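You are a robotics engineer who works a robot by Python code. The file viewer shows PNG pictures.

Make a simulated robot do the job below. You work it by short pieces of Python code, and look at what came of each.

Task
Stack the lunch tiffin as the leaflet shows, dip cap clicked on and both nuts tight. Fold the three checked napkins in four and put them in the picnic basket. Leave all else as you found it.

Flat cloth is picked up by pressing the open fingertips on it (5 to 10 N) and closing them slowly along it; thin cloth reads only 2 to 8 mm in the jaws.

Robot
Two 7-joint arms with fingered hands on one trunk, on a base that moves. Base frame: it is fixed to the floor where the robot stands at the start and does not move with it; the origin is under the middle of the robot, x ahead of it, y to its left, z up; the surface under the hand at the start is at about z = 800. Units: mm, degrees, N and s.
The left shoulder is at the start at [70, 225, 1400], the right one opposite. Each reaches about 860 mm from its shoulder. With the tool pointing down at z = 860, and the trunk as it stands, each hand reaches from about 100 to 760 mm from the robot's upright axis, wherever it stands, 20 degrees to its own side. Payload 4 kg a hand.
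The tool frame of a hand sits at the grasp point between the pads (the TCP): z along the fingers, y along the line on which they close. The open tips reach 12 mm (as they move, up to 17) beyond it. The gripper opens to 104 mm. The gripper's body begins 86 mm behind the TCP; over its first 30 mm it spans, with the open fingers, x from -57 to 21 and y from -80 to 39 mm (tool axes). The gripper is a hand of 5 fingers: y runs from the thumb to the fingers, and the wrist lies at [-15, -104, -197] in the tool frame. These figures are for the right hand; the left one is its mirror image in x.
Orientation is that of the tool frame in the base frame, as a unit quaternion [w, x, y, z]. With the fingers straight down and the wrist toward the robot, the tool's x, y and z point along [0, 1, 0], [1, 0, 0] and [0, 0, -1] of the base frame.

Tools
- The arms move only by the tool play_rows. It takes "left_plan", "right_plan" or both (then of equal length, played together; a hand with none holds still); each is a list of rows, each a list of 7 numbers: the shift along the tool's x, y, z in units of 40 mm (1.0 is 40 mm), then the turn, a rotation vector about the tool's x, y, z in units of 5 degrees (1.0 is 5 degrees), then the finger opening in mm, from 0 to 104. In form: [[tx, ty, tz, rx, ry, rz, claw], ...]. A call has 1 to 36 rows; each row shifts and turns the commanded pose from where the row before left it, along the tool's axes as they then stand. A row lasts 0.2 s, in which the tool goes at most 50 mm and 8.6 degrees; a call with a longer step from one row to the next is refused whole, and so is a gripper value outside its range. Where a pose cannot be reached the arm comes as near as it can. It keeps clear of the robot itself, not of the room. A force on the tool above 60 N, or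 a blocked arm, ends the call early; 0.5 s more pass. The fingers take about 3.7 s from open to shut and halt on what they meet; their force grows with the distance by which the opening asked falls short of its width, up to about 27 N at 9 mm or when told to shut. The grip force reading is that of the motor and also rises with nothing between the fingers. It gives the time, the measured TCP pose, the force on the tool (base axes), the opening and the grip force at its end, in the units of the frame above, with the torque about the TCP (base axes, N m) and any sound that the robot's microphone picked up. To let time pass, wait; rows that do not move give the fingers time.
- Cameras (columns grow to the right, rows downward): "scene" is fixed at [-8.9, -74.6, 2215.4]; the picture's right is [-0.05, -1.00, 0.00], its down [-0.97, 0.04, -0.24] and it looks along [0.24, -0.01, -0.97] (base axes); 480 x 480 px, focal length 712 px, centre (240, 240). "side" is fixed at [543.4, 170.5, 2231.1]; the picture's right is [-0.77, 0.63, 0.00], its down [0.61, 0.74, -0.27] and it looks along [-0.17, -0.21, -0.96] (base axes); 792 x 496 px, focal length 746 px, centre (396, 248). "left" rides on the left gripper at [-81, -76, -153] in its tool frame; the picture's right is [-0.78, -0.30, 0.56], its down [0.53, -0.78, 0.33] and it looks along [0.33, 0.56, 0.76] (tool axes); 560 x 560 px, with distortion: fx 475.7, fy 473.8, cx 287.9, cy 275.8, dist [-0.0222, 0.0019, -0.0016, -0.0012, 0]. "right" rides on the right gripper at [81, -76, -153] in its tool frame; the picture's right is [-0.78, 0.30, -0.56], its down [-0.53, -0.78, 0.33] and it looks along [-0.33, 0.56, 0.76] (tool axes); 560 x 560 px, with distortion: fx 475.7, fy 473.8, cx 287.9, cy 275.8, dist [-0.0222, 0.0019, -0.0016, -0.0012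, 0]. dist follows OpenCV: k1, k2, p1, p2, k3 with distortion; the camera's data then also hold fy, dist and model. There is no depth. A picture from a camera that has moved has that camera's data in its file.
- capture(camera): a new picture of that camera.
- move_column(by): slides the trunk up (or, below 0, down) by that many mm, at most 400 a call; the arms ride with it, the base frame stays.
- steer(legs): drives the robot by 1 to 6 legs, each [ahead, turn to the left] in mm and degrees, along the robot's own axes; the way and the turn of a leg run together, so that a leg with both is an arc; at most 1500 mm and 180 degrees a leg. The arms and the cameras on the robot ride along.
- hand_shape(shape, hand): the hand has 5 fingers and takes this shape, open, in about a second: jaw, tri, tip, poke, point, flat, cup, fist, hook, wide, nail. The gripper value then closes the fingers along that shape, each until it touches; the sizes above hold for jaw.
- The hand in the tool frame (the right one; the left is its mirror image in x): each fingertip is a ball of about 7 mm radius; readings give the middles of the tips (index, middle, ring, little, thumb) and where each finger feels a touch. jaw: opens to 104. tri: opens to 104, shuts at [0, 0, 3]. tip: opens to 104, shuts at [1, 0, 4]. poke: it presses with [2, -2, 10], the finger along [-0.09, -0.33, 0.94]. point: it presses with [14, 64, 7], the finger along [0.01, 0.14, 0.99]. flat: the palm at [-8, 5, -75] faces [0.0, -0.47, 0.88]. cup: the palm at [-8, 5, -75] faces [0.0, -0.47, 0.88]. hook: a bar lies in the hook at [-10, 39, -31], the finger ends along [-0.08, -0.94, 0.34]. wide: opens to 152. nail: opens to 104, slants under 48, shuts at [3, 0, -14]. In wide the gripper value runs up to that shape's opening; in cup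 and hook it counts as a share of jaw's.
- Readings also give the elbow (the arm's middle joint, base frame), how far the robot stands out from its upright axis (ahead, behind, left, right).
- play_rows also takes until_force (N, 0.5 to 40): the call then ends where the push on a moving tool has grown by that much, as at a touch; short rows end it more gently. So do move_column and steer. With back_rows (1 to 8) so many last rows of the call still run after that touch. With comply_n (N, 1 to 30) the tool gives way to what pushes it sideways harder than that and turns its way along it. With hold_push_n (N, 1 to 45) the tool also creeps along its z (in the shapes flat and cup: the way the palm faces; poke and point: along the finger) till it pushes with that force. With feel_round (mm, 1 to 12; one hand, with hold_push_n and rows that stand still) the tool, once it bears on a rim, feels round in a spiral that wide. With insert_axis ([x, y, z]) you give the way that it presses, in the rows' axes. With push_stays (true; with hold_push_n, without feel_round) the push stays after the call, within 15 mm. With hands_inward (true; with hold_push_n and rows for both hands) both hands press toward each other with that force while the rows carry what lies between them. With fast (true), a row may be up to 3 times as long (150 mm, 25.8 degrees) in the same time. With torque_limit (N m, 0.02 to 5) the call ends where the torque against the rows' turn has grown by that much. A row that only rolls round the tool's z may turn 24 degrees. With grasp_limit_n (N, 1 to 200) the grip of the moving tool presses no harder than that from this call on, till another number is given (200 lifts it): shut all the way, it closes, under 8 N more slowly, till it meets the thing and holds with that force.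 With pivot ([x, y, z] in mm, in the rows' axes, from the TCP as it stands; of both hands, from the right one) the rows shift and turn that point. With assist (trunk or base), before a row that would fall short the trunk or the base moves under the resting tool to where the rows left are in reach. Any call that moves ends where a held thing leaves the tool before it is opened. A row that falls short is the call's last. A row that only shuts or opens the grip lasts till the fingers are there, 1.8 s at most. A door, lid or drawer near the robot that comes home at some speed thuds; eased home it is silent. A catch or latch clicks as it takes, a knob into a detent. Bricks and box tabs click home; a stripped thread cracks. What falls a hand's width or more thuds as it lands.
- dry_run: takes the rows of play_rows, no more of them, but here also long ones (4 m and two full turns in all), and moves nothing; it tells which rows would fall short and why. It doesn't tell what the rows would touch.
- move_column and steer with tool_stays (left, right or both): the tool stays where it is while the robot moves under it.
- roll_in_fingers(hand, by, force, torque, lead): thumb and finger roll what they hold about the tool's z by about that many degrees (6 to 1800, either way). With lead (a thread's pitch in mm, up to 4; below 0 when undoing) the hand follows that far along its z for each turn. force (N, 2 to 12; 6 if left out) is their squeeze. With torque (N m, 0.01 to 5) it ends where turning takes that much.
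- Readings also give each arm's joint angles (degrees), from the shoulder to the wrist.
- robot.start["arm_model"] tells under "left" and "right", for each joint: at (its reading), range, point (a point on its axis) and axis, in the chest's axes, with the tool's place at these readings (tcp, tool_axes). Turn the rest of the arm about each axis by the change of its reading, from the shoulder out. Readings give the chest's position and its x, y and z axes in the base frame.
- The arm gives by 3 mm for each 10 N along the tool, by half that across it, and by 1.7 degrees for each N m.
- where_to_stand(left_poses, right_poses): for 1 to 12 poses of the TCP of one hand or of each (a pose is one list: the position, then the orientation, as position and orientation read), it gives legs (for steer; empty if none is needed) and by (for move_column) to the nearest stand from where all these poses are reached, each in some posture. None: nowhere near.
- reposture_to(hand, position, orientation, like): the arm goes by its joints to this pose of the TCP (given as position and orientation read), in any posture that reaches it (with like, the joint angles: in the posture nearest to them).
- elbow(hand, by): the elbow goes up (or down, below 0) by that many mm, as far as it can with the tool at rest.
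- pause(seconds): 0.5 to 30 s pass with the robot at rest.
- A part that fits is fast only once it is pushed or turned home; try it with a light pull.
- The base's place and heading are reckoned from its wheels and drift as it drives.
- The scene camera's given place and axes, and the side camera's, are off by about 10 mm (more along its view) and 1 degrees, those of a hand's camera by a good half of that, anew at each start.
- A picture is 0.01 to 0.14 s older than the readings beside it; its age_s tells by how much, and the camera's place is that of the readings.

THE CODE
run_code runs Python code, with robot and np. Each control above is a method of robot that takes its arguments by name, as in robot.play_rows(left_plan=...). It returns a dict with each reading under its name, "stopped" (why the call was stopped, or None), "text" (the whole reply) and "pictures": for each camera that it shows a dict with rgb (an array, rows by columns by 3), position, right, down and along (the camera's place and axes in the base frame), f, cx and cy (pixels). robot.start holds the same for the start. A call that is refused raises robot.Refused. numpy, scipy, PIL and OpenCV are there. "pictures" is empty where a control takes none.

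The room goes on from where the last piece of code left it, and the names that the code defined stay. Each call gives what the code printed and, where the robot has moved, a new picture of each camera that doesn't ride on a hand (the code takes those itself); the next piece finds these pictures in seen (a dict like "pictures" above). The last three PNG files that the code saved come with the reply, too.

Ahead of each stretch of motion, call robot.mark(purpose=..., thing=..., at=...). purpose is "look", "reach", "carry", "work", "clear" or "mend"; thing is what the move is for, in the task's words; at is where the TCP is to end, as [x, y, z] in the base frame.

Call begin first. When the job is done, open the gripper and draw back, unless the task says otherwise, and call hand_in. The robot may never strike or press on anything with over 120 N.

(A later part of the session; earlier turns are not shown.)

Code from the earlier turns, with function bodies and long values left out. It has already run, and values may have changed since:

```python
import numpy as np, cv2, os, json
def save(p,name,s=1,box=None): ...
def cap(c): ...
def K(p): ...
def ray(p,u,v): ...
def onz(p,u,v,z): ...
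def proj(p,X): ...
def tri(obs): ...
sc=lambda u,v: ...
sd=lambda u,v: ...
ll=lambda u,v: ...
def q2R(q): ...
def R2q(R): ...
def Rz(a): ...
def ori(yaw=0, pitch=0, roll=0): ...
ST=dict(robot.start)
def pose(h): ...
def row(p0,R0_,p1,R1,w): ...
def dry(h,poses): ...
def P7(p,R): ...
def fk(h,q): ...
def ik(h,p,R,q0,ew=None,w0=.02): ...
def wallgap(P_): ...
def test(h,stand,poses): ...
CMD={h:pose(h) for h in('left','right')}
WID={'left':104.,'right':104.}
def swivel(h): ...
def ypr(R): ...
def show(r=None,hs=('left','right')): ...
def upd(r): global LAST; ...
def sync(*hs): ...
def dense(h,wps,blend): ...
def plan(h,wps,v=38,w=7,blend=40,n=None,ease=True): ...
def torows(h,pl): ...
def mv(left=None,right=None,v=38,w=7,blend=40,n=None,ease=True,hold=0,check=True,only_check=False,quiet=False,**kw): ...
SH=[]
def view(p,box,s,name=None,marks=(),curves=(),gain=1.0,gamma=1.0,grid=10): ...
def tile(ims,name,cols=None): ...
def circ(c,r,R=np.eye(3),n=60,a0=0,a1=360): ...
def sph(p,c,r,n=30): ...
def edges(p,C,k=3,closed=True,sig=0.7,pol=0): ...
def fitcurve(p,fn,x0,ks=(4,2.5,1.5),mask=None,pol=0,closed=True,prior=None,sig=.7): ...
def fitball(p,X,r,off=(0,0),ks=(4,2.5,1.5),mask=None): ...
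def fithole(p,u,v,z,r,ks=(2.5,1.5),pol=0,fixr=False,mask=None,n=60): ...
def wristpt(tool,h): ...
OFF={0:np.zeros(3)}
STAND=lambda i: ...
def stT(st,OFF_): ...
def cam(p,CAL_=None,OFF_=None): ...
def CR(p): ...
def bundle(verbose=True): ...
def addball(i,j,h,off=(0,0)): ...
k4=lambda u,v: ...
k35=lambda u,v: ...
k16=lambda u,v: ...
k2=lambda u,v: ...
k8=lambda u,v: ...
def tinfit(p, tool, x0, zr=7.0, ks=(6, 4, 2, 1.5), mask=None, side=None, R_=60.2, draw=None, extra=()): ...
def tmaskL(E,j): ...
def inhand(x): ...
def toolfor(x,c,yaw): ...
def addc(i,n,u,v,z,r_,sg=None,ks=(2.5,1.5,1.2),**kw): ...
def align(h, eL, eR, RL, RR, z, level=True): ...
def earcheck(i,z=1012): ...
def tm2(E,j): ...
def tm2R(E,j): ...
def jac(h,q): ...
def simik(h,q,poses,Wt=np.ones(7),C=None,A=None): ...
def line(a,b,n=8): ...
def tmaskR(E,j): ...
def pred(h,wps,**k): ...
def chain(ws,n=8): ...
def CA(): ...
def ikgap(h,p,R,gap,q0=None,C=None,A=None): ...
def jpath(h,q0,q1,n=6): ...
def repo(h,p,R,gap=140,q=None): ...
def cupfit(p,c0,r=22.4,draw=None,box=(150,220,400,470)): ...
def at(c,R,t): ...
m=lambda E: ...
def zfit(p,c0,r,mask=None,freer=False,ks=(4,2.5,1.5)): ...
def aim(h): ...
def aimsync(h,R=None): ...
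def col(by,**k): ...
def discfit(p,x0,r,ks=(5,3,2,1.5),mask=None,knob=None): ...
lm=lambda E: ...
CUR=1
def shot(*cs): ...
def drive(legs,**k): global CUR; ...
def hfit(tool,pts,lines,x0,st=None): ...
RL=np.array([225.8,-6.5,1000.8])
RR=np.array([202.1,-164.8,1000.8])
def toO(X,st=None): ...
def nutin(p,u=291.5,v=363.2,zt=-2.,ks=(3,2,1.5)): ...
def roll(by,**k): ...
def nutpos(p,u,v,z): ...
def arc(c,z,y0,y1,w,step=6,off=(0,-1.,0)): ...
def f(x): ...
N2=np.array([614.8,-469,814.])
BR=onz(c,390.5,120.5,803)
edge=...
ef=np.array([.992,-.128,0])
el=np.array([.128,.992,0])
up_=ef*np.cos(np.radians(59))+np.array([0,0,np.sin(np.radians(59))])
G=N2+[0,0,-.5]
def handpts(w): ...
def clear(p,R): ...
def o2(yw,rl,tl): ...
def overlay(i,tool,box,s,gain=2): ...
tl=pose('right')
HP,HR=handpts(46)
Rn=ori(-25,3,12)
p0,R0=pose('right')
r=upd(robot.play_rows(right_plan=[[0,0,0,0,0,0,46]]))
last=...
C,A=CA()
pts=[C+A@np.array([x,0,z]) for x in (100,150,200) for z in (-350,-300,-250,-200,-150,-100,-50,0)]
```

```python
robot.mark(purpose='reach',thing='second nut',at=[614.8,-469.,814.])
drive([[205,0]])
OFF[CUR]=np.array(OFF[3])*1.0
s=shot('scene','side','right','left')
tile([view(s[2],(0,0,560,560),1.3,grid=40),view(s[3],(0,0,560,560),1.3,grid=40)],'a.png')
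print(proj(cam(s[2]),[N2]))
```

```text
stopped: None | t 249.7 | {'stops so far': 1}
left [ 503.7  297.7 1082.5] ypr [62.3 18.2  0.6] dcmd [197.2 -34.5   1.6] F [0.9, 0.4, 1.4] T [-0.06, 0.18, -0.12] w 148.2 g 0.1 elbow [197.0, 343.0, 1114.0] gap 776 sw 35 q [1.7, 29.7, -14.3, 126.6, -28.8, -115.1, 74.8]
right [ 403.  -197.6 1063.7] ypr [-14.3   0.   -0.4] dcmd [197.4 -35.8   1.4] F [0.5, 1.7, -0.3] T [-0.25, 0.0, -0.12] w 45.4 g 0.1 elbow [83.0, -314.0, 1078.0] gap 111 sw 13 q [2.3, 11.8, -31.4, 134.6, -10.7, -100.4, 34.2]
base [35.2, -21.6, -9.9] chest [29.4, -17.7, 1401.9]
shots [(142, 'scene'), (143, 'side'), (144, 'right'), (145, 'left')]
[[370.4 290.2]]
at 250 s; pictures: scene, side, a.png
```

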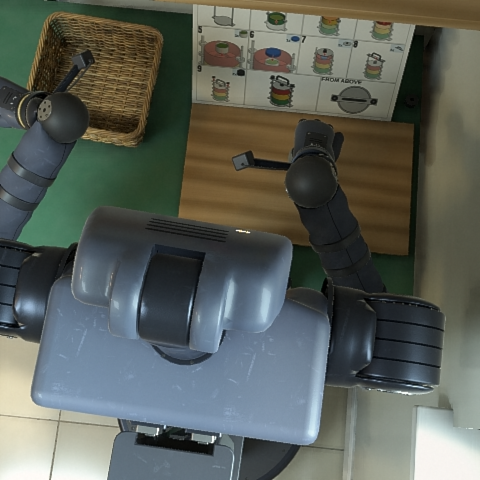

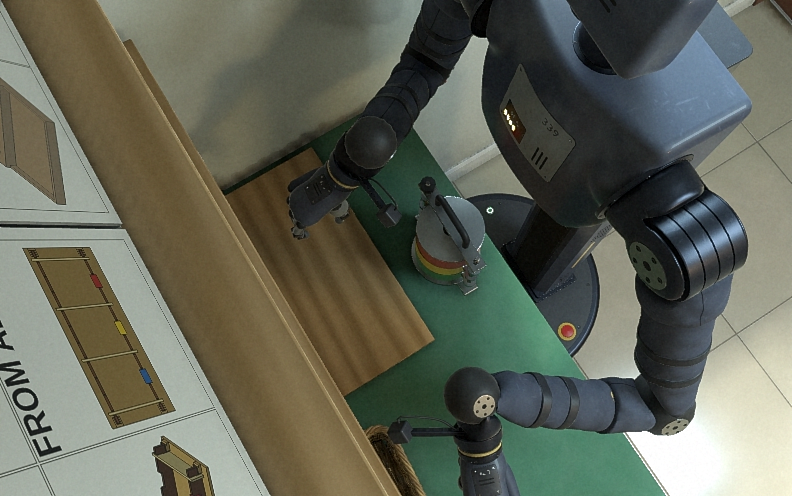

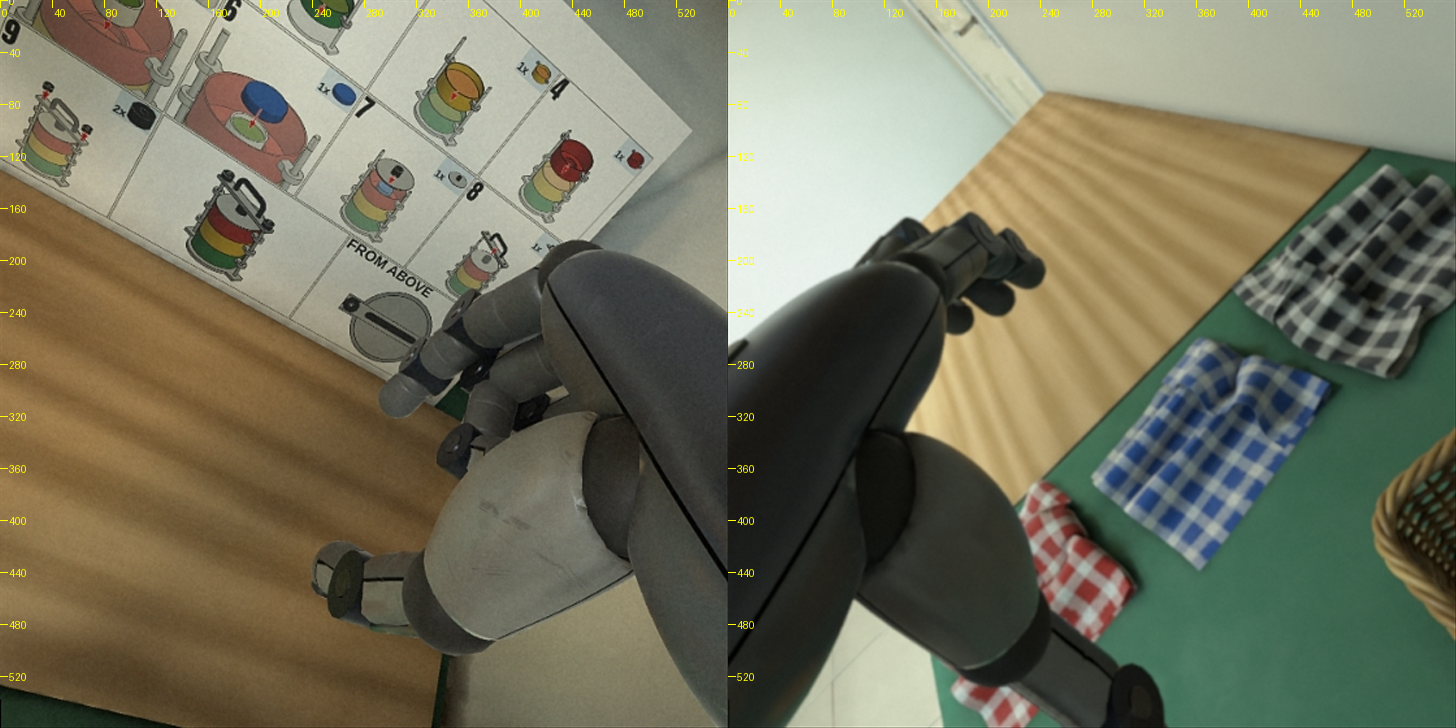

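```python
for i in (142,143):
    for j,h in ((144,'right'),(145,'left')):
        print(i,h,addball(i,j,h))
bundle(False);print(OFF)
Rn=ori(-25,3,12)
P1=toO(G+ef*-30+el*24+[0,0,85]);q1,e=ikgap('right',P1,Rn,135);print(P1,q1.round(0),e)
q0=np.array(ST['right_joint angles']);C,A=CA()
for t in np.linspace(0,1,11):
    p,R,pts=fk('right',q0+(q1-q0)*t);e_=C+A@pts[3];print((C+A@p).round(0),ypr(A@R).round(0),clear(C+A@p,A@R),'elbow',round(wallgap(e_)))
```

```text
142 right (array([2.2, 0.4, 0.7]), np.float64(0.5833333333333334))
142 left (array([1.6, 0.1, 0.6]), np.float64(0.6833333333333333))
143 right (array([-0.7, -1.7,  0.7]), np.float64(0.85))
143 left (array([-0.9, -1.3,  0.5]), np.float64(0.75))
{0: array([-0.1,  0.7, -0. ]), 2: array([-1.3, -1.1,  0.1]), 3: array([-1.1, -1.7, -0.1]), 4: array([-0.6, -2.4, -0. ])}
[ 589.  -438.7  898.5] [ 21.   5.  -0.  69. -17. -55.  16.] 0.00014963716905317306
[ 403. -197. 1064.] [-14.  -0.  -0.] (224.7, 267.9, 99.0, 5, 1) elbow 111
[ 436. -220. 1049.] [-16.   1.   2.] (210.4, 230.0, 99.0, 5, 1) elbow 114
[ 466. -244. 1035.] [-18.   2.   4.] (193.1, 194.3, 99.0, 5, 1) elbow 116
[ 493. -271. 1020.] [-19.   3.   5.] (173.4, 160.9, 99.0, 5, 1) elbow 118
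[ 517. -298. 1006.] [-21.   4.   7.] (152.0, 130.1, 99.0, 5, 1) elbow 121
[ 537. -326.  990.] [-22.   4.   8.] (129.6, 101.9, 99.0, 5, 1) elbow 123
[ 554. -353.  974.] [-23.   4.  10.] (106.9, 76.4, 99.0, 5, 1) elbow 126
[ 567. -379.  956.] [-24.   4.  11.] (84.8, 53.4, 99.0, 5, 1) elbow 128
[ 577. -402.  938.] [-25.   4.  11.] (64.1, 32.8, 99.0, 5, 1) elbow 130
[ 584. -422.  919.] [-25.   4.  12.] (45.4, 14.4, 99.0, 5, 1) elbow 133
[ 589. -439.  899.] [-25.   3.  12.] (29.6, 4.5, 88.2, 5, 0) elbow 135
at 250 s; pictures: none, as the robot has not moved
```

```python
P1w=G+ef*-32+el*15+[0,0,75];print(clear(P1w,Rn))
print(SH[144]['tool'][0],pose('right')[0])
P1=toO(P1w)
robot.mark(purpose='reach',thing='second nut',at=[614.8,-469.,814.])
repo('right',P1,Rn,135)
s=shot('scene','right')
c=cam(s[1]);wl=[[x,-432-.13*x,z] for x in range(450,760,15) for z in (803,)]
view(s[1],(100,140,480,520),2.4,'a.png',gain=2,grid=20,marks=proj(c,[N2]),curves=[proj(c,edge)])
view(s[0],(340,50,450,160),8,'b.png',gain=1.6)
```

```text
(17.9, 10.9, 78.2, 5, 0)
[ 403.  -197.6 1063.7] [ 403.  -197.6 1063.7]
stopped: None | t 252.2 | {'stops so far': 1}
right [ 586.2 -447.5  888.2] ypr [-24.8   3.1  12. ] dcmd [ 0.3 -0.1 -0.3] F [1.5, 1.0, -1.4] T [-0.11, 0.19, -0.13] w 45.4 g 0.0 elbow [188.0, -319.0, 1104.0] gap 119 sw 10 q [20.7, 7.9, -3.0, 68.5, -14.9, -53.5, 18.3]
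base [35.2, -21.6, -9.9] chest [33.7, -18.4, 1402.4]
shots [(146, 'scene'), (147, 'right')]
at 252 s; pictures: scene, side, a.png, b.png
```

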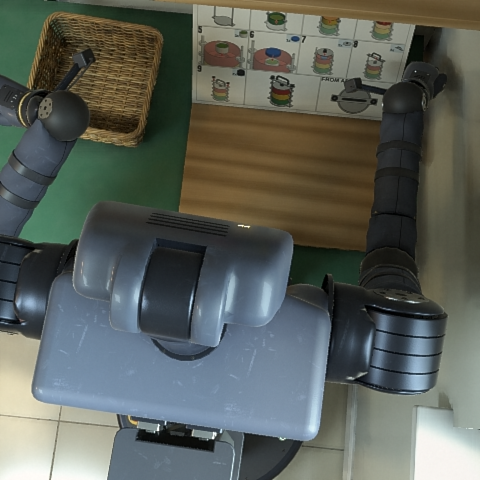

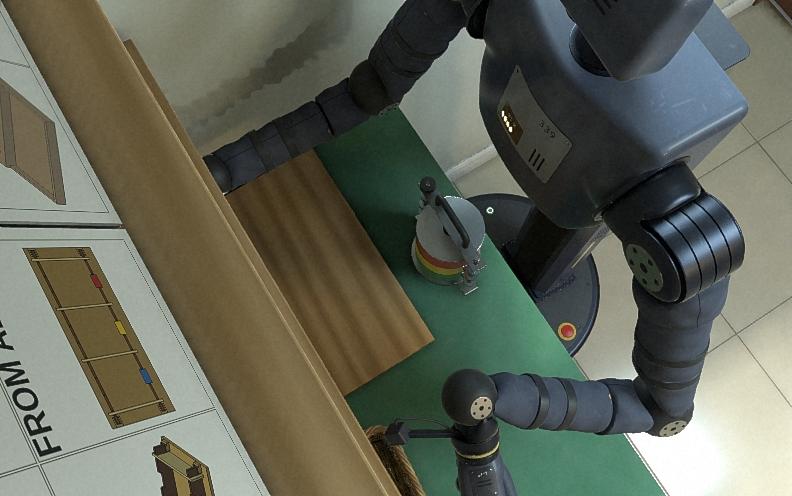

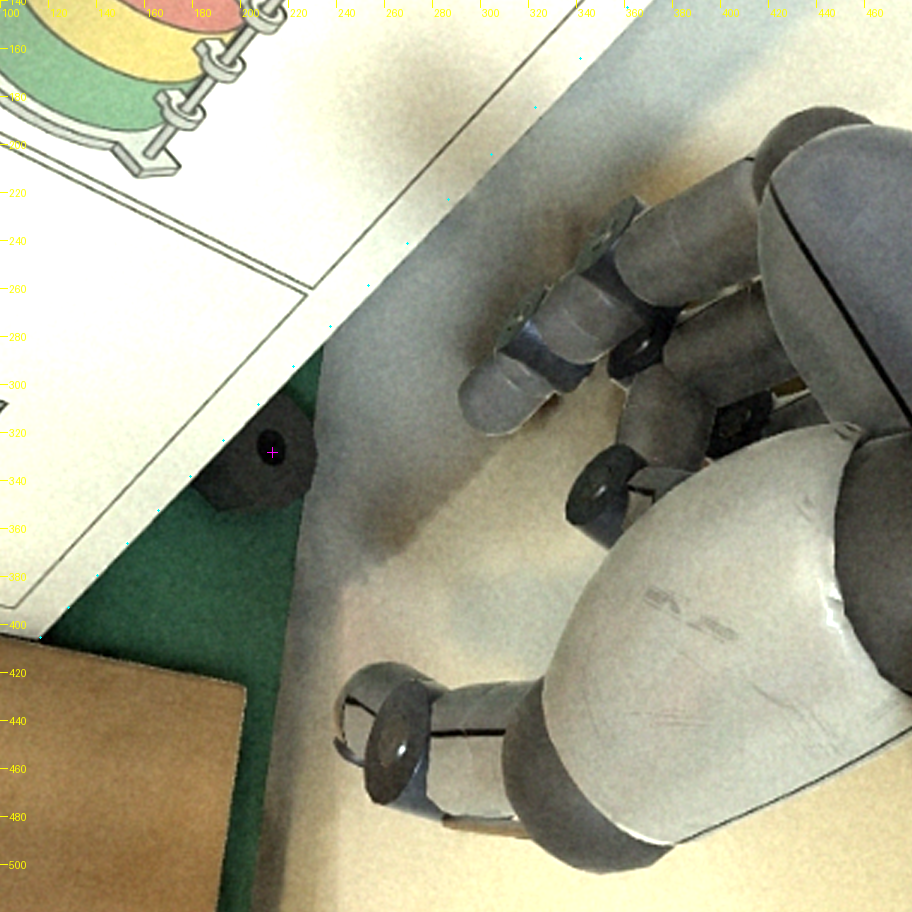

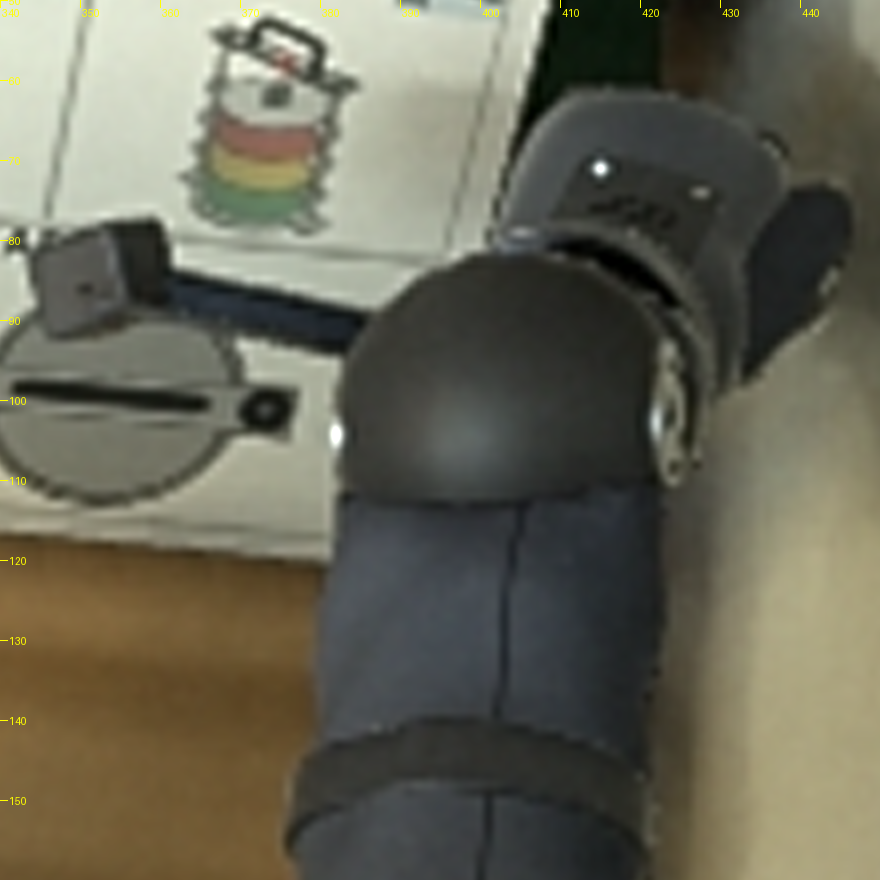

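```python
ims=[];obs=[]
for i,uv in ((147,(212.8,326)),(77,(323,84.7)),(103,(34.3,119)),(136,(411.5,99)),(3,(324.5,214.5))):
    cc,Cv,x,q=fithole(cam(i),*uv,815,4.2,ks=(2.5,1.5));print(i,cc,x,q);obs.append((cam(i),*cc))
X,res=tri(obs);print(X,res)
X2,res=tri([obs[0],obs[3]]);print(X2,res)
for z in (814,815,816,817): print(z,nutpos(SH[147],*obs[0][1:],z),toO(onz(*obs[3],z)))
pred('right',[(toO(G+el*3+[0,0,25]),Rn,46),(toO(G),Rn,46)],v=20)
```

```text
147 [213.  326.3] [ 615.8 -467.9    4.2] 1.0
77 [322.9  84.8] [ 612.9 -467.4    4.1] 1.0
103 [ 33.5 118.7] [ 614.9 -467.9    4.3] 0.8666666666666667
136 [411.6  99. ] [ 614.3 -468.4    3.2] 1.0
3 [324.6 214.8] [ 612.7 -468.2    4. ] 1.0
[ 615.7 -469.4  812.6] [0.8, 0.2, 0.4, 0.4, 0.4]
[ 615.9 -469.2  812.8] [0.6, 0.6]
814 [ 617. -466.  814.] [ 615.7 -466.1  814. ]
815 [ 616.7 -465.2  815. ] [ 615.2 -465.8  815. ]
816 [ 616.4 -464.5  816. ] [ 614.8 -465.5  816. ]
817 [ 616.1 -463.7  817. ] [ 614.3 -465.2  817. ]
pred gaps [119, 120, 120, 121, 122, 122] end q [ 33.9   6.9  -3.7  33.4 -22.7 -32.5  27.9] elbow [ 253.  -324.6 1141.6]
at 252 s; pictures: none, as the robot has not moved
```

```python
print(ST['right_fingertips'])
Rn=ori(-25,2.5,12)
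NO=np.array([616.6,-466.0,809.6])  # pinch point (tips' centres), odometry frame
GP=at(NO,Rn,np.array([0,-1.,2.3]));print(GP)
robot.mark(purpose='reach',thing='second nut',at=list(map(float,GP)))
r=mv(right=[(GP+el*3+[0,0,24],Rn,46)],v=16,until_force=6)
s=shot('scene','right')
c=cam(s[1]);A_,t_=stT(CUR,OFF)
view(s[1],(100,140,480,520),2.4,'a.png',gain=2,grid=20,marks=proj(c,[A_@(NO+[0,0,4])+t_]),curves=[proj(c,edge)])
view(s[0],(340,50,450,160),8,'b.png',gain=1.6)
```

```text
[[-0.5, 30.3, 3.4], [-8.3, -4.1, -46.7], [-25.4, -7.2, -55.0], [-36.2, -7.8, -61.6], [0.3, -32.2, 3.4]]
[ 617.6 -465.9  811.9]
stopped: None | t 255.4 | {'right_touch': [None, None, None, [-53.8, 18.1, -43.6], None], "right joints allow a turn about the tool's z of": [30.0, -50.0], 'stops so far': 1}
right [ 617.9 -461.9  836.1] ypr [-25.3   2.6  11.7] dcmd [-0.1  1.1  0.2] F [0.6, 2.1, -1.2] T [-0.14, -0.03, -0.13] w 45.4 g 0.1 elbow [240.0, -337.0, 1135.0] gap 108 sw 18 q [31.7, 9.8, -11.2, 42.5, -15.3, -40.0, 28.9]
base [35.2, -21.6, -9.9] chest [33.8, -18.3, 1402.1]
shots [(148, 'scene'), (149, 'right')]
at 255 s; pictures: scene, side, a.png, b.png
```

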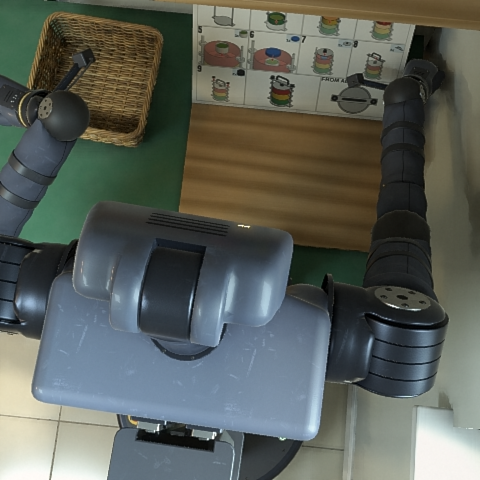

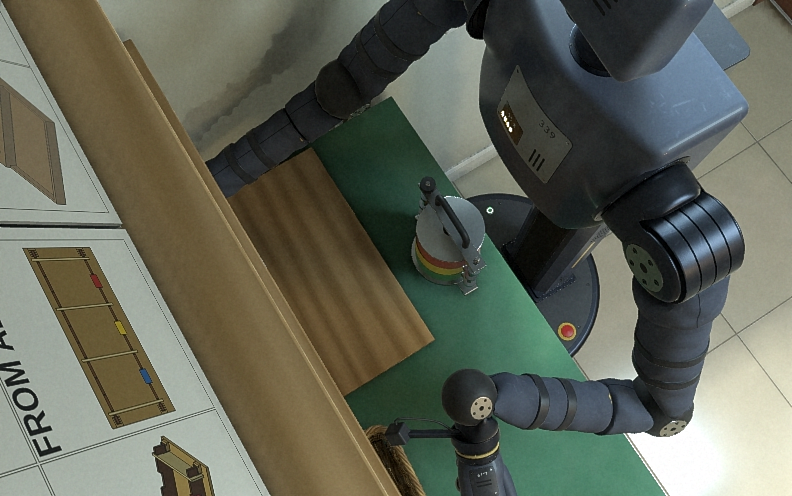

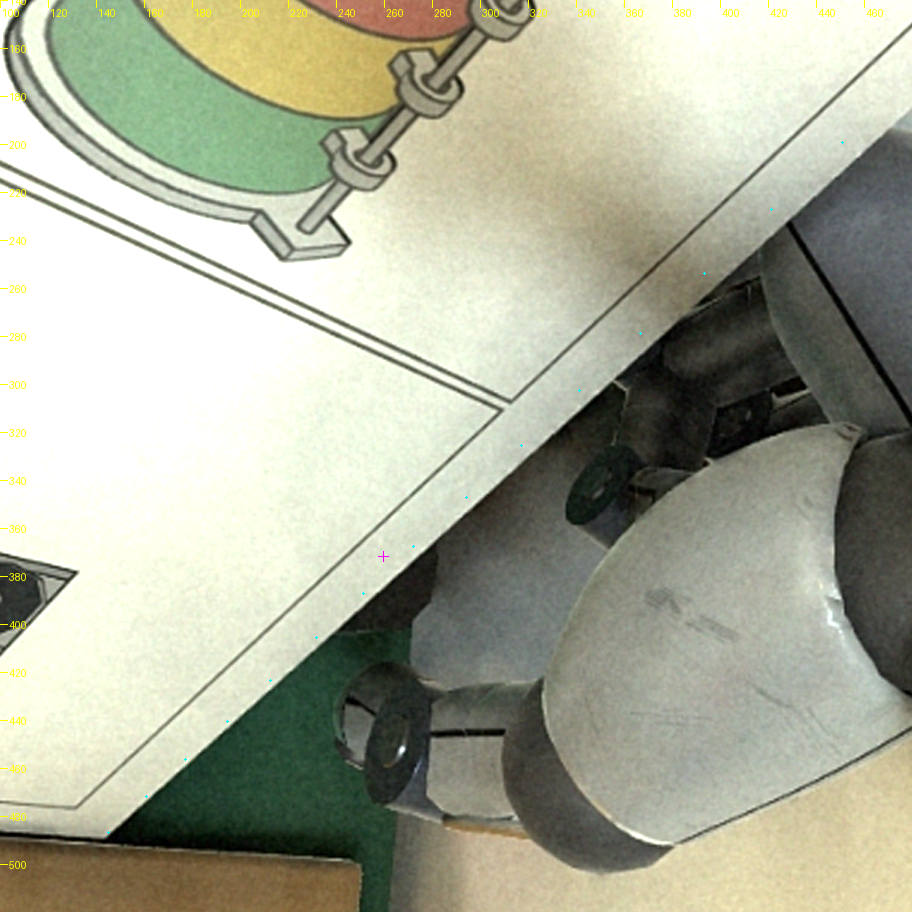

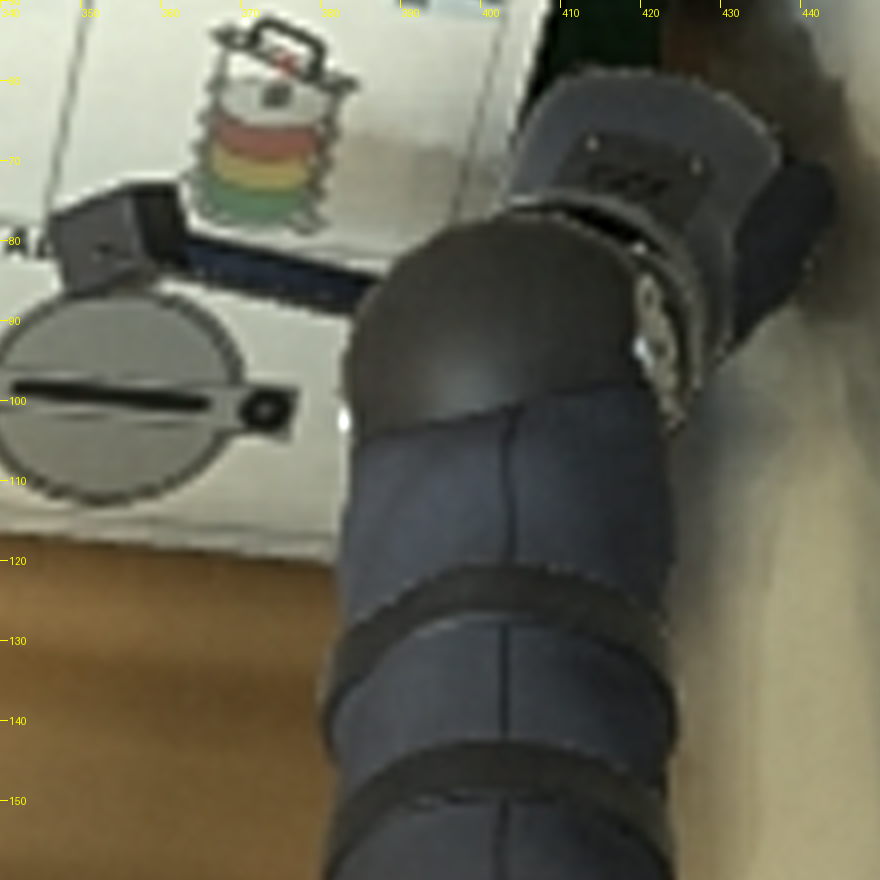

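```python
def edge_in_tool(p,R):
    E=np.array([BR+up_*s_ for s_ in np.arange(40,170,10)])+el*-1.
    return (E-(A_@p+t_))@R
tch=np.array([-53.8,18.1,-43.6]);tp,tR=pose('right');w0=(tp+tR@tch)@el
print('now');print(edge_in_tool(tp,tR).round(0))
for yw,pt,rl in ((-25,2.5,12),(-25,2.5,16),(-15,4,15),(-15,7,15),(-35,6,17),(-25,7,16),(-8,7,14)):
    R=ori(yw,pt,rl);g=at(NO,R,np.array([0,-1.,2.3]));print((yw,pt,rl),'wall clear',round((g+R@tch)@el-w0,1),edge_in_tool(g,R)[3:11].round(0).astype(int).tolist())
view(SH[149],(300,100,560,400),3.4,'a.png',gain=1.6,grid=20)
```

```text
now
[[  23.  -38.   -8.]
 [  23.  -33.  -16.]
 [  23.  -27.  -25.]
 [  23.  -22.  -33.]
 [  23.  -17.  -42.]
 [  22.  -11.  -50.]
 [  22.   -6.  -59.]
 [  22.   -1.  -67.]
 [  22.    4.  -76.]
 [  22.   10.  -84.]
 [  21.   15.  -93.]
 [  21.   20. -101.]
 [  21.   26. -110.]]
(-25, 2.5, 12) wall clear -3.8 [[21, -22, -58], [21, -17, -66], [21, -12, -75], [21, -7, -83], [20, -1, -92], [20, 4, -100], [20, 9, -109], [20, 15, -117]]
(-25, 2.5, 16) wall clear 0.1 [[17, -22, -59], [16, -17, -68], [16, -12, -76], [15, -6, -85], [14, -1, -93], [13, 4, -101], [12, 9, -110], [11, 15, -118]]
(-15, 4, 15) wall clear 0.7 [[22, -15, -60], [20, -9, -68], [19, -3, -76], [17, 3, -84], [16, 8, -92], [14, 14, -100], [13, 20, -108], [11, 25, -116]]
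(-15, 7, 15) wall clear 1.3 [[22, -11, -61], [20, -5, -68], [19, 1, -76], [17, 7, -84], [16, 13, -92], [14, 19, -99], [13, 25, -107], [11, 31, -115]]
(-35, 6, 17) wall clear 2.4 [[12, -24, -60], [12, -19, -68], [11, -13, -77], [11, -8, -85], [11, -2, -93], [11, 3, -102], [10, 9, -110], [10, 14, -118]]
(-25, 7, 16) wall clear 1.5 [[17, -17, -61], [16, -12, -69], [16, -6, -77], [15, 0, -85], [14, 6, -93], [13, 12, -101], [12, 18, -109], [11, 24, -117]]
(-8, 7, 14) wall clear 1.5 [[25, -7, -60], [23, -1, -68], [21, 6, -75], [19, 12, -83], [17, 18, -91], [15, 24, -98], [13, 30, -106], [11, 36, -114]]
at 255 s; pictures: a.png
```

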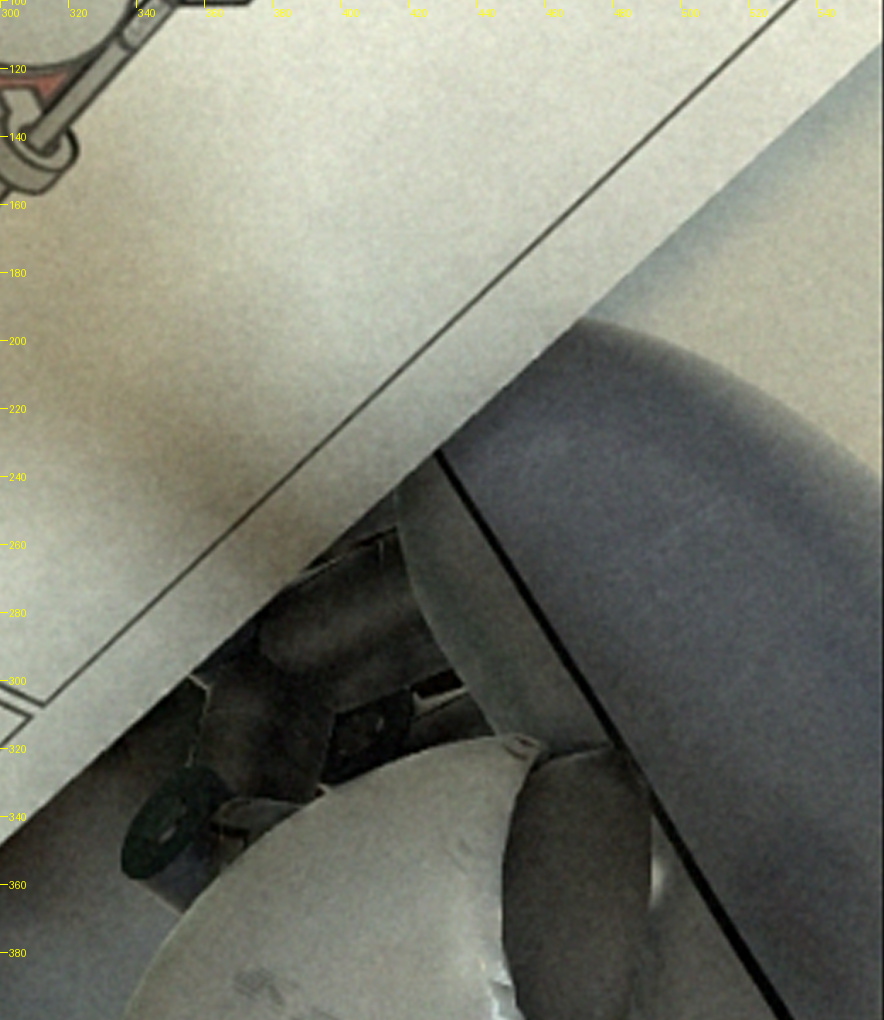

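```python
Rg=ori(-8,3.5,11);GP=at(NO+el*2,Rg,np.array([0,-1.,3.2]))
wps=[(GP+el*1+[0,0,17],Rg,41),(GP,Rg,40)]
for p_,R_,w_ in plan('right',wps,v=6,w=5,blend=6):
    E=edge_in_tool(p_,R_);k=np.argmin(np.abs(E[:,2]+92));print(p_.round(1),ypr(R_).round(0),'wall',round((p_+R_@tch)@el-w0,1),'edge',E[k].round(1))
pred('right',wps,v=6,w=5,blend=6)
robot.mark(purpose='reach',thing='second nut',at=list(map(float,GP)))
r=mv(right=wps,v=6,w=5,blend=6,until_force=6)
s=shot('scene','right')
c=cam(s[1])
view(s[1],(100,140,480,520),2.4,'a.png',gain=2,grid=20,marks=proj(c,[A_@(NO+[0,0,4])+t_]),curves=[proj(c,edge)])
```

```text
[ 618.  -462.9  835.1] [-23.   3.  12.] wall -0.7 edge [ 21.4  16.3 -93.7]
[ 618.  -462.8  833.8] [-19.   3.  12.] wall -0.5 edge [ 20.6  19.3 -94.5]
[ 617.9 -462.7  832.1] [-15.   3.  11.] wall 0.1 edge [ 19.4  22.9 -95.5]
[ 617.9 -462.7  829.2] [-10.   3.  11.] wall 0.8 edge [ 19.2  20.8 -89.6]
[ 617.8 -462.9  823.9] [-8.  3. 11.] wall 1.0 edge [ 18.   22.7 -94.5]
[ 617.8 -463.2  818.5] [-8.  3. 11.] wall 0.7 edge [ 18.8  17.4 -91.7]
[ 617.8 -463.4  814.7] [-8.  3. 11.] wall 0.5 edge [ 18.3  17.6 -95.6]
[ 617.7 -463.5  812.8] [-8.  3. 11.] wall 0.4 edge [ 19.6  12.1 -89.3]
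pred gaps [105, 99, 91, 83, 80, 82, 84, 84] end q [ 32.4  14.5 -17.3  36.2  10.1 -26.    1.6] elbow [ 235.7 -360.4 1141.7]
stopped: None | t 257.3 | {'right_touch': [None, None, None, None, [3.6, -33.1, 11.5]], "right joints allow a turn about the tool's z of": [50.0, -10.0], 'stops so far': 1}
right [ 618.  -463.6  814.4] ypr [-8.2  3.5 11.1] dcmd [ 0.3 -0.1  1.6] F [0.7, 0.9, 1.5] T [-0.01, 0.17, -0.05] w 40.1 g 0.1 elbow [236.0, -361.0, 1142.0] gap 84 sw 28 q [32.4, 14.5, -17.2, 36.6, 9.5, -26.5, 2.1]
base [35.2, -21.6, -9.9] chest [33.3, -18.1, 1402.1]
shots [(150, 'scene'), (151, 'right')]
at 257 s; pictures: scene, side, a.png
```

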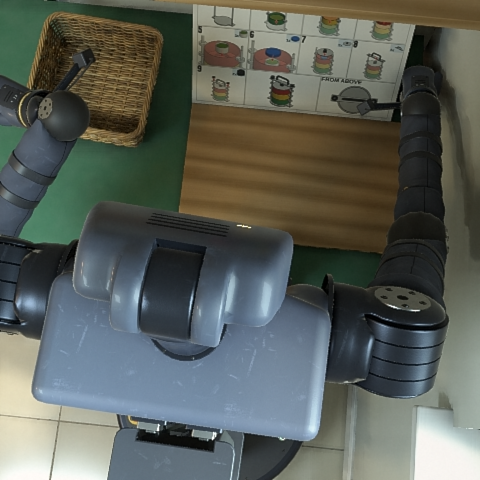

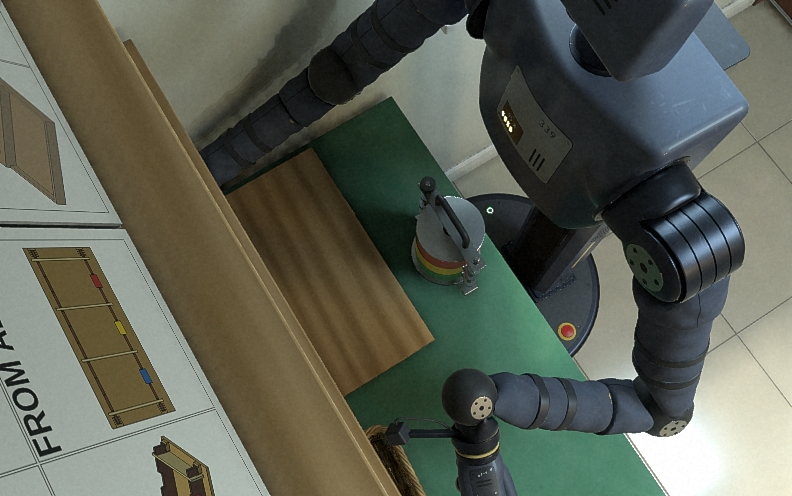

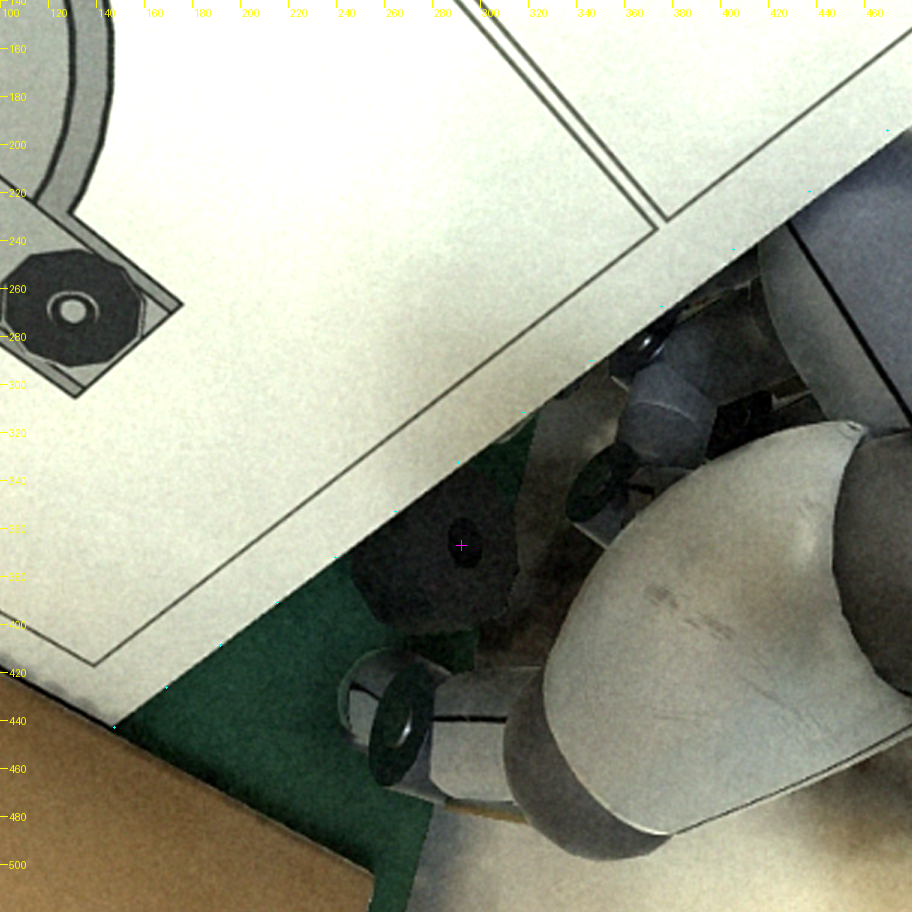

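```python
gp=GP+[0,0,1.6]
robot.mark(purpose='reach',thing='second nut',at=list(map(float,gp)))
mv(right=[(gp,Rg,32)],check=False,grasp_limit_n=10,quiet=True)
r=upd(robot.play_rows(right_plan=[[0,0,0,0,0,0,14]],grasp_limit_n=10));WID['right']=14;show(r,('right',))
print(ST['right_fingertips'])
s=shot('right');view(s,(200,280,380,460),5,'a.png',gain=2.5,grid=20)
```

```text
stopped: None | t 259.4 | {'left_mean force': [2.07, 0.86, -1.16], 'right_mean force': [1.55, -0.2, -1.91], 'right_touch': [[0.2, 12.2, 3.8], None, None, None, [-0.1, -13.3, 2.8]], "right joints allow a turn about the tool's z of": [50.0, -10.0], 'stops so far': 1}
right [ 617.3 -463.9  814.6] ypr [-8.1  3.3 11.1] dcmd [-0.4 -0.4  0.2] F [1.4, 0.1, -1.7] T [0.01, 0.11, -0.07] w 21.3 g 10.1 elbow [234.0, -361.0, 1141.0] gap 84 sw 28 q [32.1, 14.6, -17.1, 37.3, 9.4, -26.9, 2.2]
base [35.2, -21.6, -9.9] chest [33.8, -18.5, 1402.1]
[[-0.3, 17.4, 4.0], [-7.6, -4.3, -52.7], [-24.3, -7.3, -61.1], [-36.1, -6.9, -67.2], [0.1, -18.6, 3.0]]
shots [(152, 'right')]
at 259 s; pictures: scene, side, a.png
```

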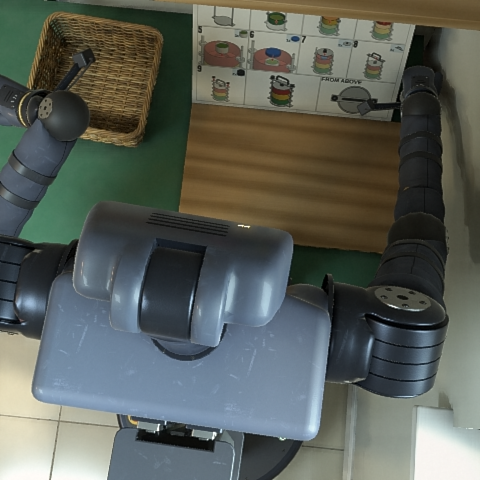

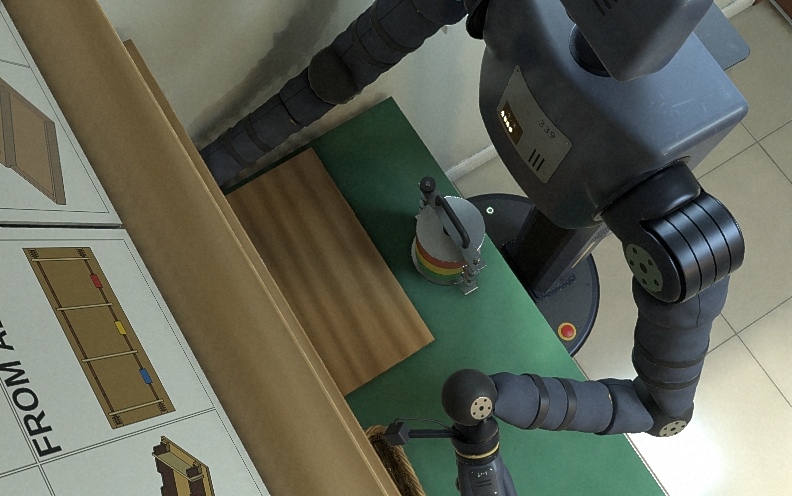

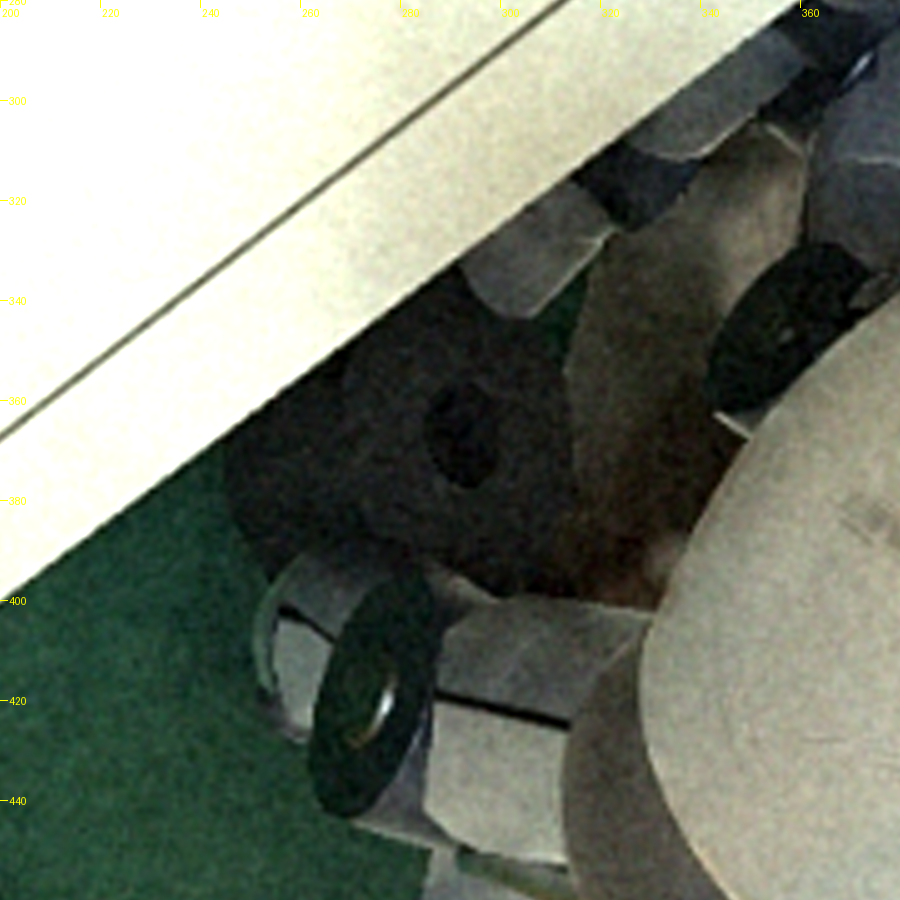

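```python
print(RL,RR)
hd=np.radians(ST['robot x, y, heading'][2]);dv=205*np.array([np.cos(hd),np.sin(hd),0])
Rp=ori(-8,3.3,11.1)
HV=np.array([RL[0],RL[1],1046.])+dv+[1,2,0]
gp=CMD['right'][0]
wps=[(gp+ef*-8+el*.3+[0,0,25],Rg,14),(gp+ef*-55+el*6+[0,0,70],Rg,14),(gp+ef*-130+el*110+[0,0,170],Rp,14),(HV,Rp,14)]
pred('right',wps,v=36)
for p_,R_,w_ in plan('right',wps,v=36)[:6]:
    print(p_.round(1),'wall',round((p_+R_@tch)@el-w0,1),clear(A_@p_+t_,R_))
mv(right=wps,v=36,only_check=True)
```

```text
[ 225.8   -6.5 1000.8] [ 202.1 -164.8 1000.8]
pred gaps [75, 62, 52, 49, 53, 58, 64, 75, 91, 109, 128, 148, 168, 189, 210, 231, 247, 254] end q [  2.9 -12.4 -51.2 111.6 -41.6 -97.   29.7] elbow [ 106.5 -172.1 1084.3]
[ 612.3 -462.6  830.6] wall 0.6 (4.4, -1.5, 20.8, 4, 0)
[ 595.1 -458.4  853.6] wall 2.5 (6.3, 1.6, 43.7, 4, 0)
[ 572.2 -449.8  877.4] wall 8.1 (11.9, 11.5, 67.6, 4, 0)
[ 554.5 -431.9  900.4] wall 23.7 (27.5, 30.8, 90.5, 4, 1)
[ 541.2 -408.5  921.6] wall 45.2 (48.9, 55.0, 99.0, 4, 1)
[ 528.3 -384.8  942.7] wall 67.1 (70.9, 79.4, 99.0, 4, 1)
18 rows every row is in reach
right fingertips at the last pose, as now bent (base frame): [[448.0, -42.0, 1044.0], [424.0, -36.0, 1100.0], [418.0, -50.0, 1111.0], [417.0, -60.0, 1119.0], [412.0, -37.0, 1043.0]]
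at 259 s; pictures: scene, side
```

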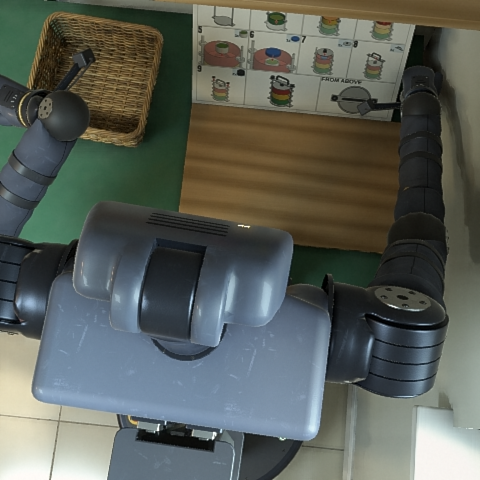

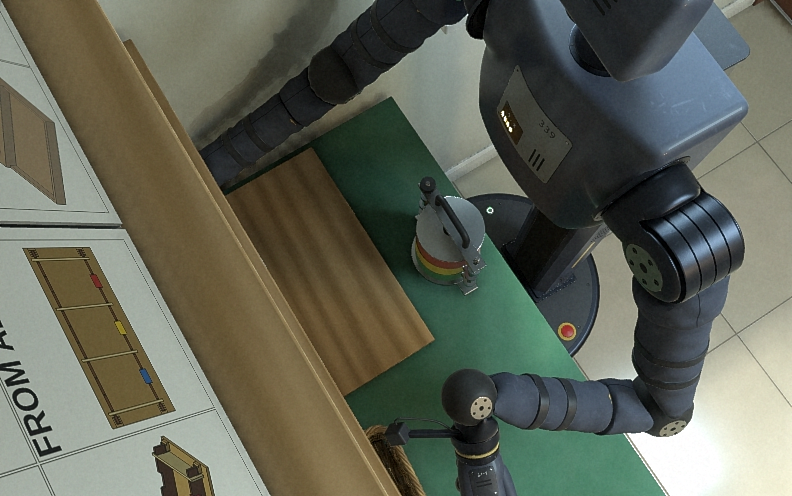

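```python
tch2=np.array([-54,14,-48.])
for yw in (-25,-32):
    wps=[(gp+ef*-4+el*1+[0,0,16],ori(-12,3.3,11.1),14),(gp+ef*-16+el*5+[0,0,42],ori(yw,3.3,11.1),14),(gp+ef*-42+el*16+[0,0,80],ori(yw,3.3,11.1),14),(gp+ef*-110+el*130+[0,0,170],ori(-20,3.3,11.1),14),(HV,Rp,14)]
    pred('right',wps,v=34,w=5,blend=15)
    for p_,R_,w_ in plan('right',wps,v=34,w=5,blend=15)[:8]:
        print(p_.round(1),ypr(R_).round(0),'wall',round((p_+R_@tch)@el-w0,1),clear(A_@p_+t_,R_))
```

```text
pred gaps [84, 88, 95, 100, 98, 101, 107, 115, 123, 133, 145, 158, 172, 186, 201, 216, 231, 246, 258, 263] end q [  0.9 -14.  -49.8 111.6 -43.4 -95.3  27.8] elbow [  97.6 -162.  1086. ]
[ 615.4 -462.6  824. ] [-10.   3.  11.] wall 0.5 (5.0, -0.6, 14.1, 4, 6)
[ 611.6 -460.9  835.1] [-15.   3.  11.] wall 0.9 (6.7, -0.4, 25.2, 4, 0)
[ 607.3 -458.8  845.5] [-20.   3.  11.] wall 1.7 (8.1, 1.4, 35.5, 5, 0)
[ 599.2 -454.5  861.1] [-24.   3.  11.] wall 4.6 (11.2, 6.0, 51.2, 5, 0)
[ 582.3 -444.2  888. ] [-25.   3.  11.] wall 12.7 (19.3, 11.1, 78.0, 5, 0)
[ 569.4 -422.2  909.2] [-24.   3.  11.] wall 32.8 (39.4, 22.8, 99.0, 5, 1)
[ 558.4 -396.9  927.9] [-23.   3.  11.] wall 56.6 (63.2, 44.3, 99.0, 5, 1)
[ 547.4 -371.5  946.7] [-22.   3.  11.] wall 80.4 (87.0, 66.1, 99.0, 5, 1)
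pred gaps [84, 89, 96, 103, 110, 114, 114, 117, 122, 127, 132, 140, 153, 165, 179, 193, 207, 221, 235, 250, 261, 266] end q [  0.2 -14.6 -49.3 111.6 -44.1 -94.6  27.1] elbow [  94.6 -158.5 1086.7]
[ 615.5 -462.6  823.7] [-10.   3.  11.] wall 0.5 (5.0, -0.7, 13.7, 4, 6)
[ 612.7 -461.4  832.3] [-14.   3.  11.] wall 0.5 (6.3, 0.6, 22.4, 4, 0)
[ 609.8 -460.   839.6] [-19.   3.  11.] wall 0.8 (7.2, 0.9, 29.6, 5, 0)
[ 607.  -458.7  846. ] [-24.   3.  11.] wall 1.5 (8.1, 3.1, 36.1, 5, 0)
[ 603.  -456.6  854.3] [-29.   3.  11.] wall 3.0 (9.7, 7.0, 44.3, 5, 0)
[ 591.4 -450.   873.7] [-32.   3.  11.] wall 8.2 (14.9, 12.8, 63.7, 5, 0)
[ 575.9 -436.3  898.2] [-31.   3.  11.] wall 19.8 (26.5, 18.8, 88.3, 5, 0)
[ 565.  -412.1  916.7] [-29.   3.  11.] wall 42.3 (49.0, 31.5, 99.0, 5, 1)
at 259 s; pictures: none, as the robot has not moved
```

```python
yw=-25
wps=[(gp+ef*-4+el*1+[0,0,16],ori(-12,3.3,11.1),14),(gp+ef*-16+el*5+[0,0,42],ori(yw,3.3,11.1),14),(gp+ef*-42+el*16+[0,0,80],ori(yw,3.3,11.1),14),(gp+ef*-110+el*130+[0,0,170],ori(-20,3.3,11.1),14),(HV,Rp,14)]
robot.mark(purpose='carry',thing='second nut',at=[float(RL[0]),float(RL[1]),1000.])
r=mv(right=wps,v=34,w=5,blend=15)
s=shot('right');view(s,(200,280,380,460),5,'a.png',gain=2,grid=20)
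if not r['stopped'] and 18<ST['right_width']<26:
    drive([[-205,0]]);OFF[CUR]=np.array(OFF[3])*1.0
    s=shot('scene','side','right','left');view(s[2],(150,260,380,490),4,'b.png',gain=1.6,grid=20,marks=proj(cam(s[2]),[RL]))
```

```text
stopped: None | t 263.9 | {'right_touch': [[0.3, 11.2, 3.8], None, None, None, [-0.6, -12.7, 2.2]], "right joints allow a turn about the tool's z of": [10.0, -250.0], 'stops so far': 1}
right [ 430.1  -38.9 1046.5] ypr [-8.5  3.4 11.2] dcmd [1.4 0.8 0.5] F [0.8, 0.2, 0.1] T [-0.16, 0.18, -0.03] w 21.5 g 9.8 elbow [183.0, -240.0, 1094.0] gap 197 sw 17 q [19.0, -2.6, -63.2, 111.1, -25.6, -108.4, 46.9]
base [35.2, -21.6, -9.9] chest [33.6, -18.0, 1402.1]
shots [(153, 'right')]
stopped: None | t 265.6 | {'right_touch': [[0.3, 11.1, 3.6], None, None, None, [0.6, -13.3, 2.9]], 'stops so far': 1}
left [ 307.   333.4 1080. ] ypr [62.2 18.1  0.3] dcmd [-196.7   35.7   -2.5] F [1.0, -0.6, 0.6] T [-0.01, 0.1, 0.13] w 148.2 g 0.1 elbow [-6.0, 380.0, 1114.0] gap 786 sw 35 q [1.7, 29.8, -14.3, 126.6, -28.8, -115.1, 74.8]
right [ 230.5   -3.6 1045.7] ypr [-8.4  3.1 11.2] dcmd [-198.2   36.1   -0.3] F [1.4, 1.3, -1.3] T [-0.27, 0.29, -0.05] w 21.5 g 9.7 elbow [-20.0, -204.0, 1094.0] gap 206 sw 17 q [19.0, -2.5, -63.0, 111.2, -25.5, -108.3, 46.7]
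base [-170.0, 18.5, -10.3] chest [-165.9, 17.9, 1402.0]
shots [(154, 'scene'), (155, 'side'), (156, 'right'), (157, 'left')]
at 266 s; pictures: scene, side, a.png, b.png
```

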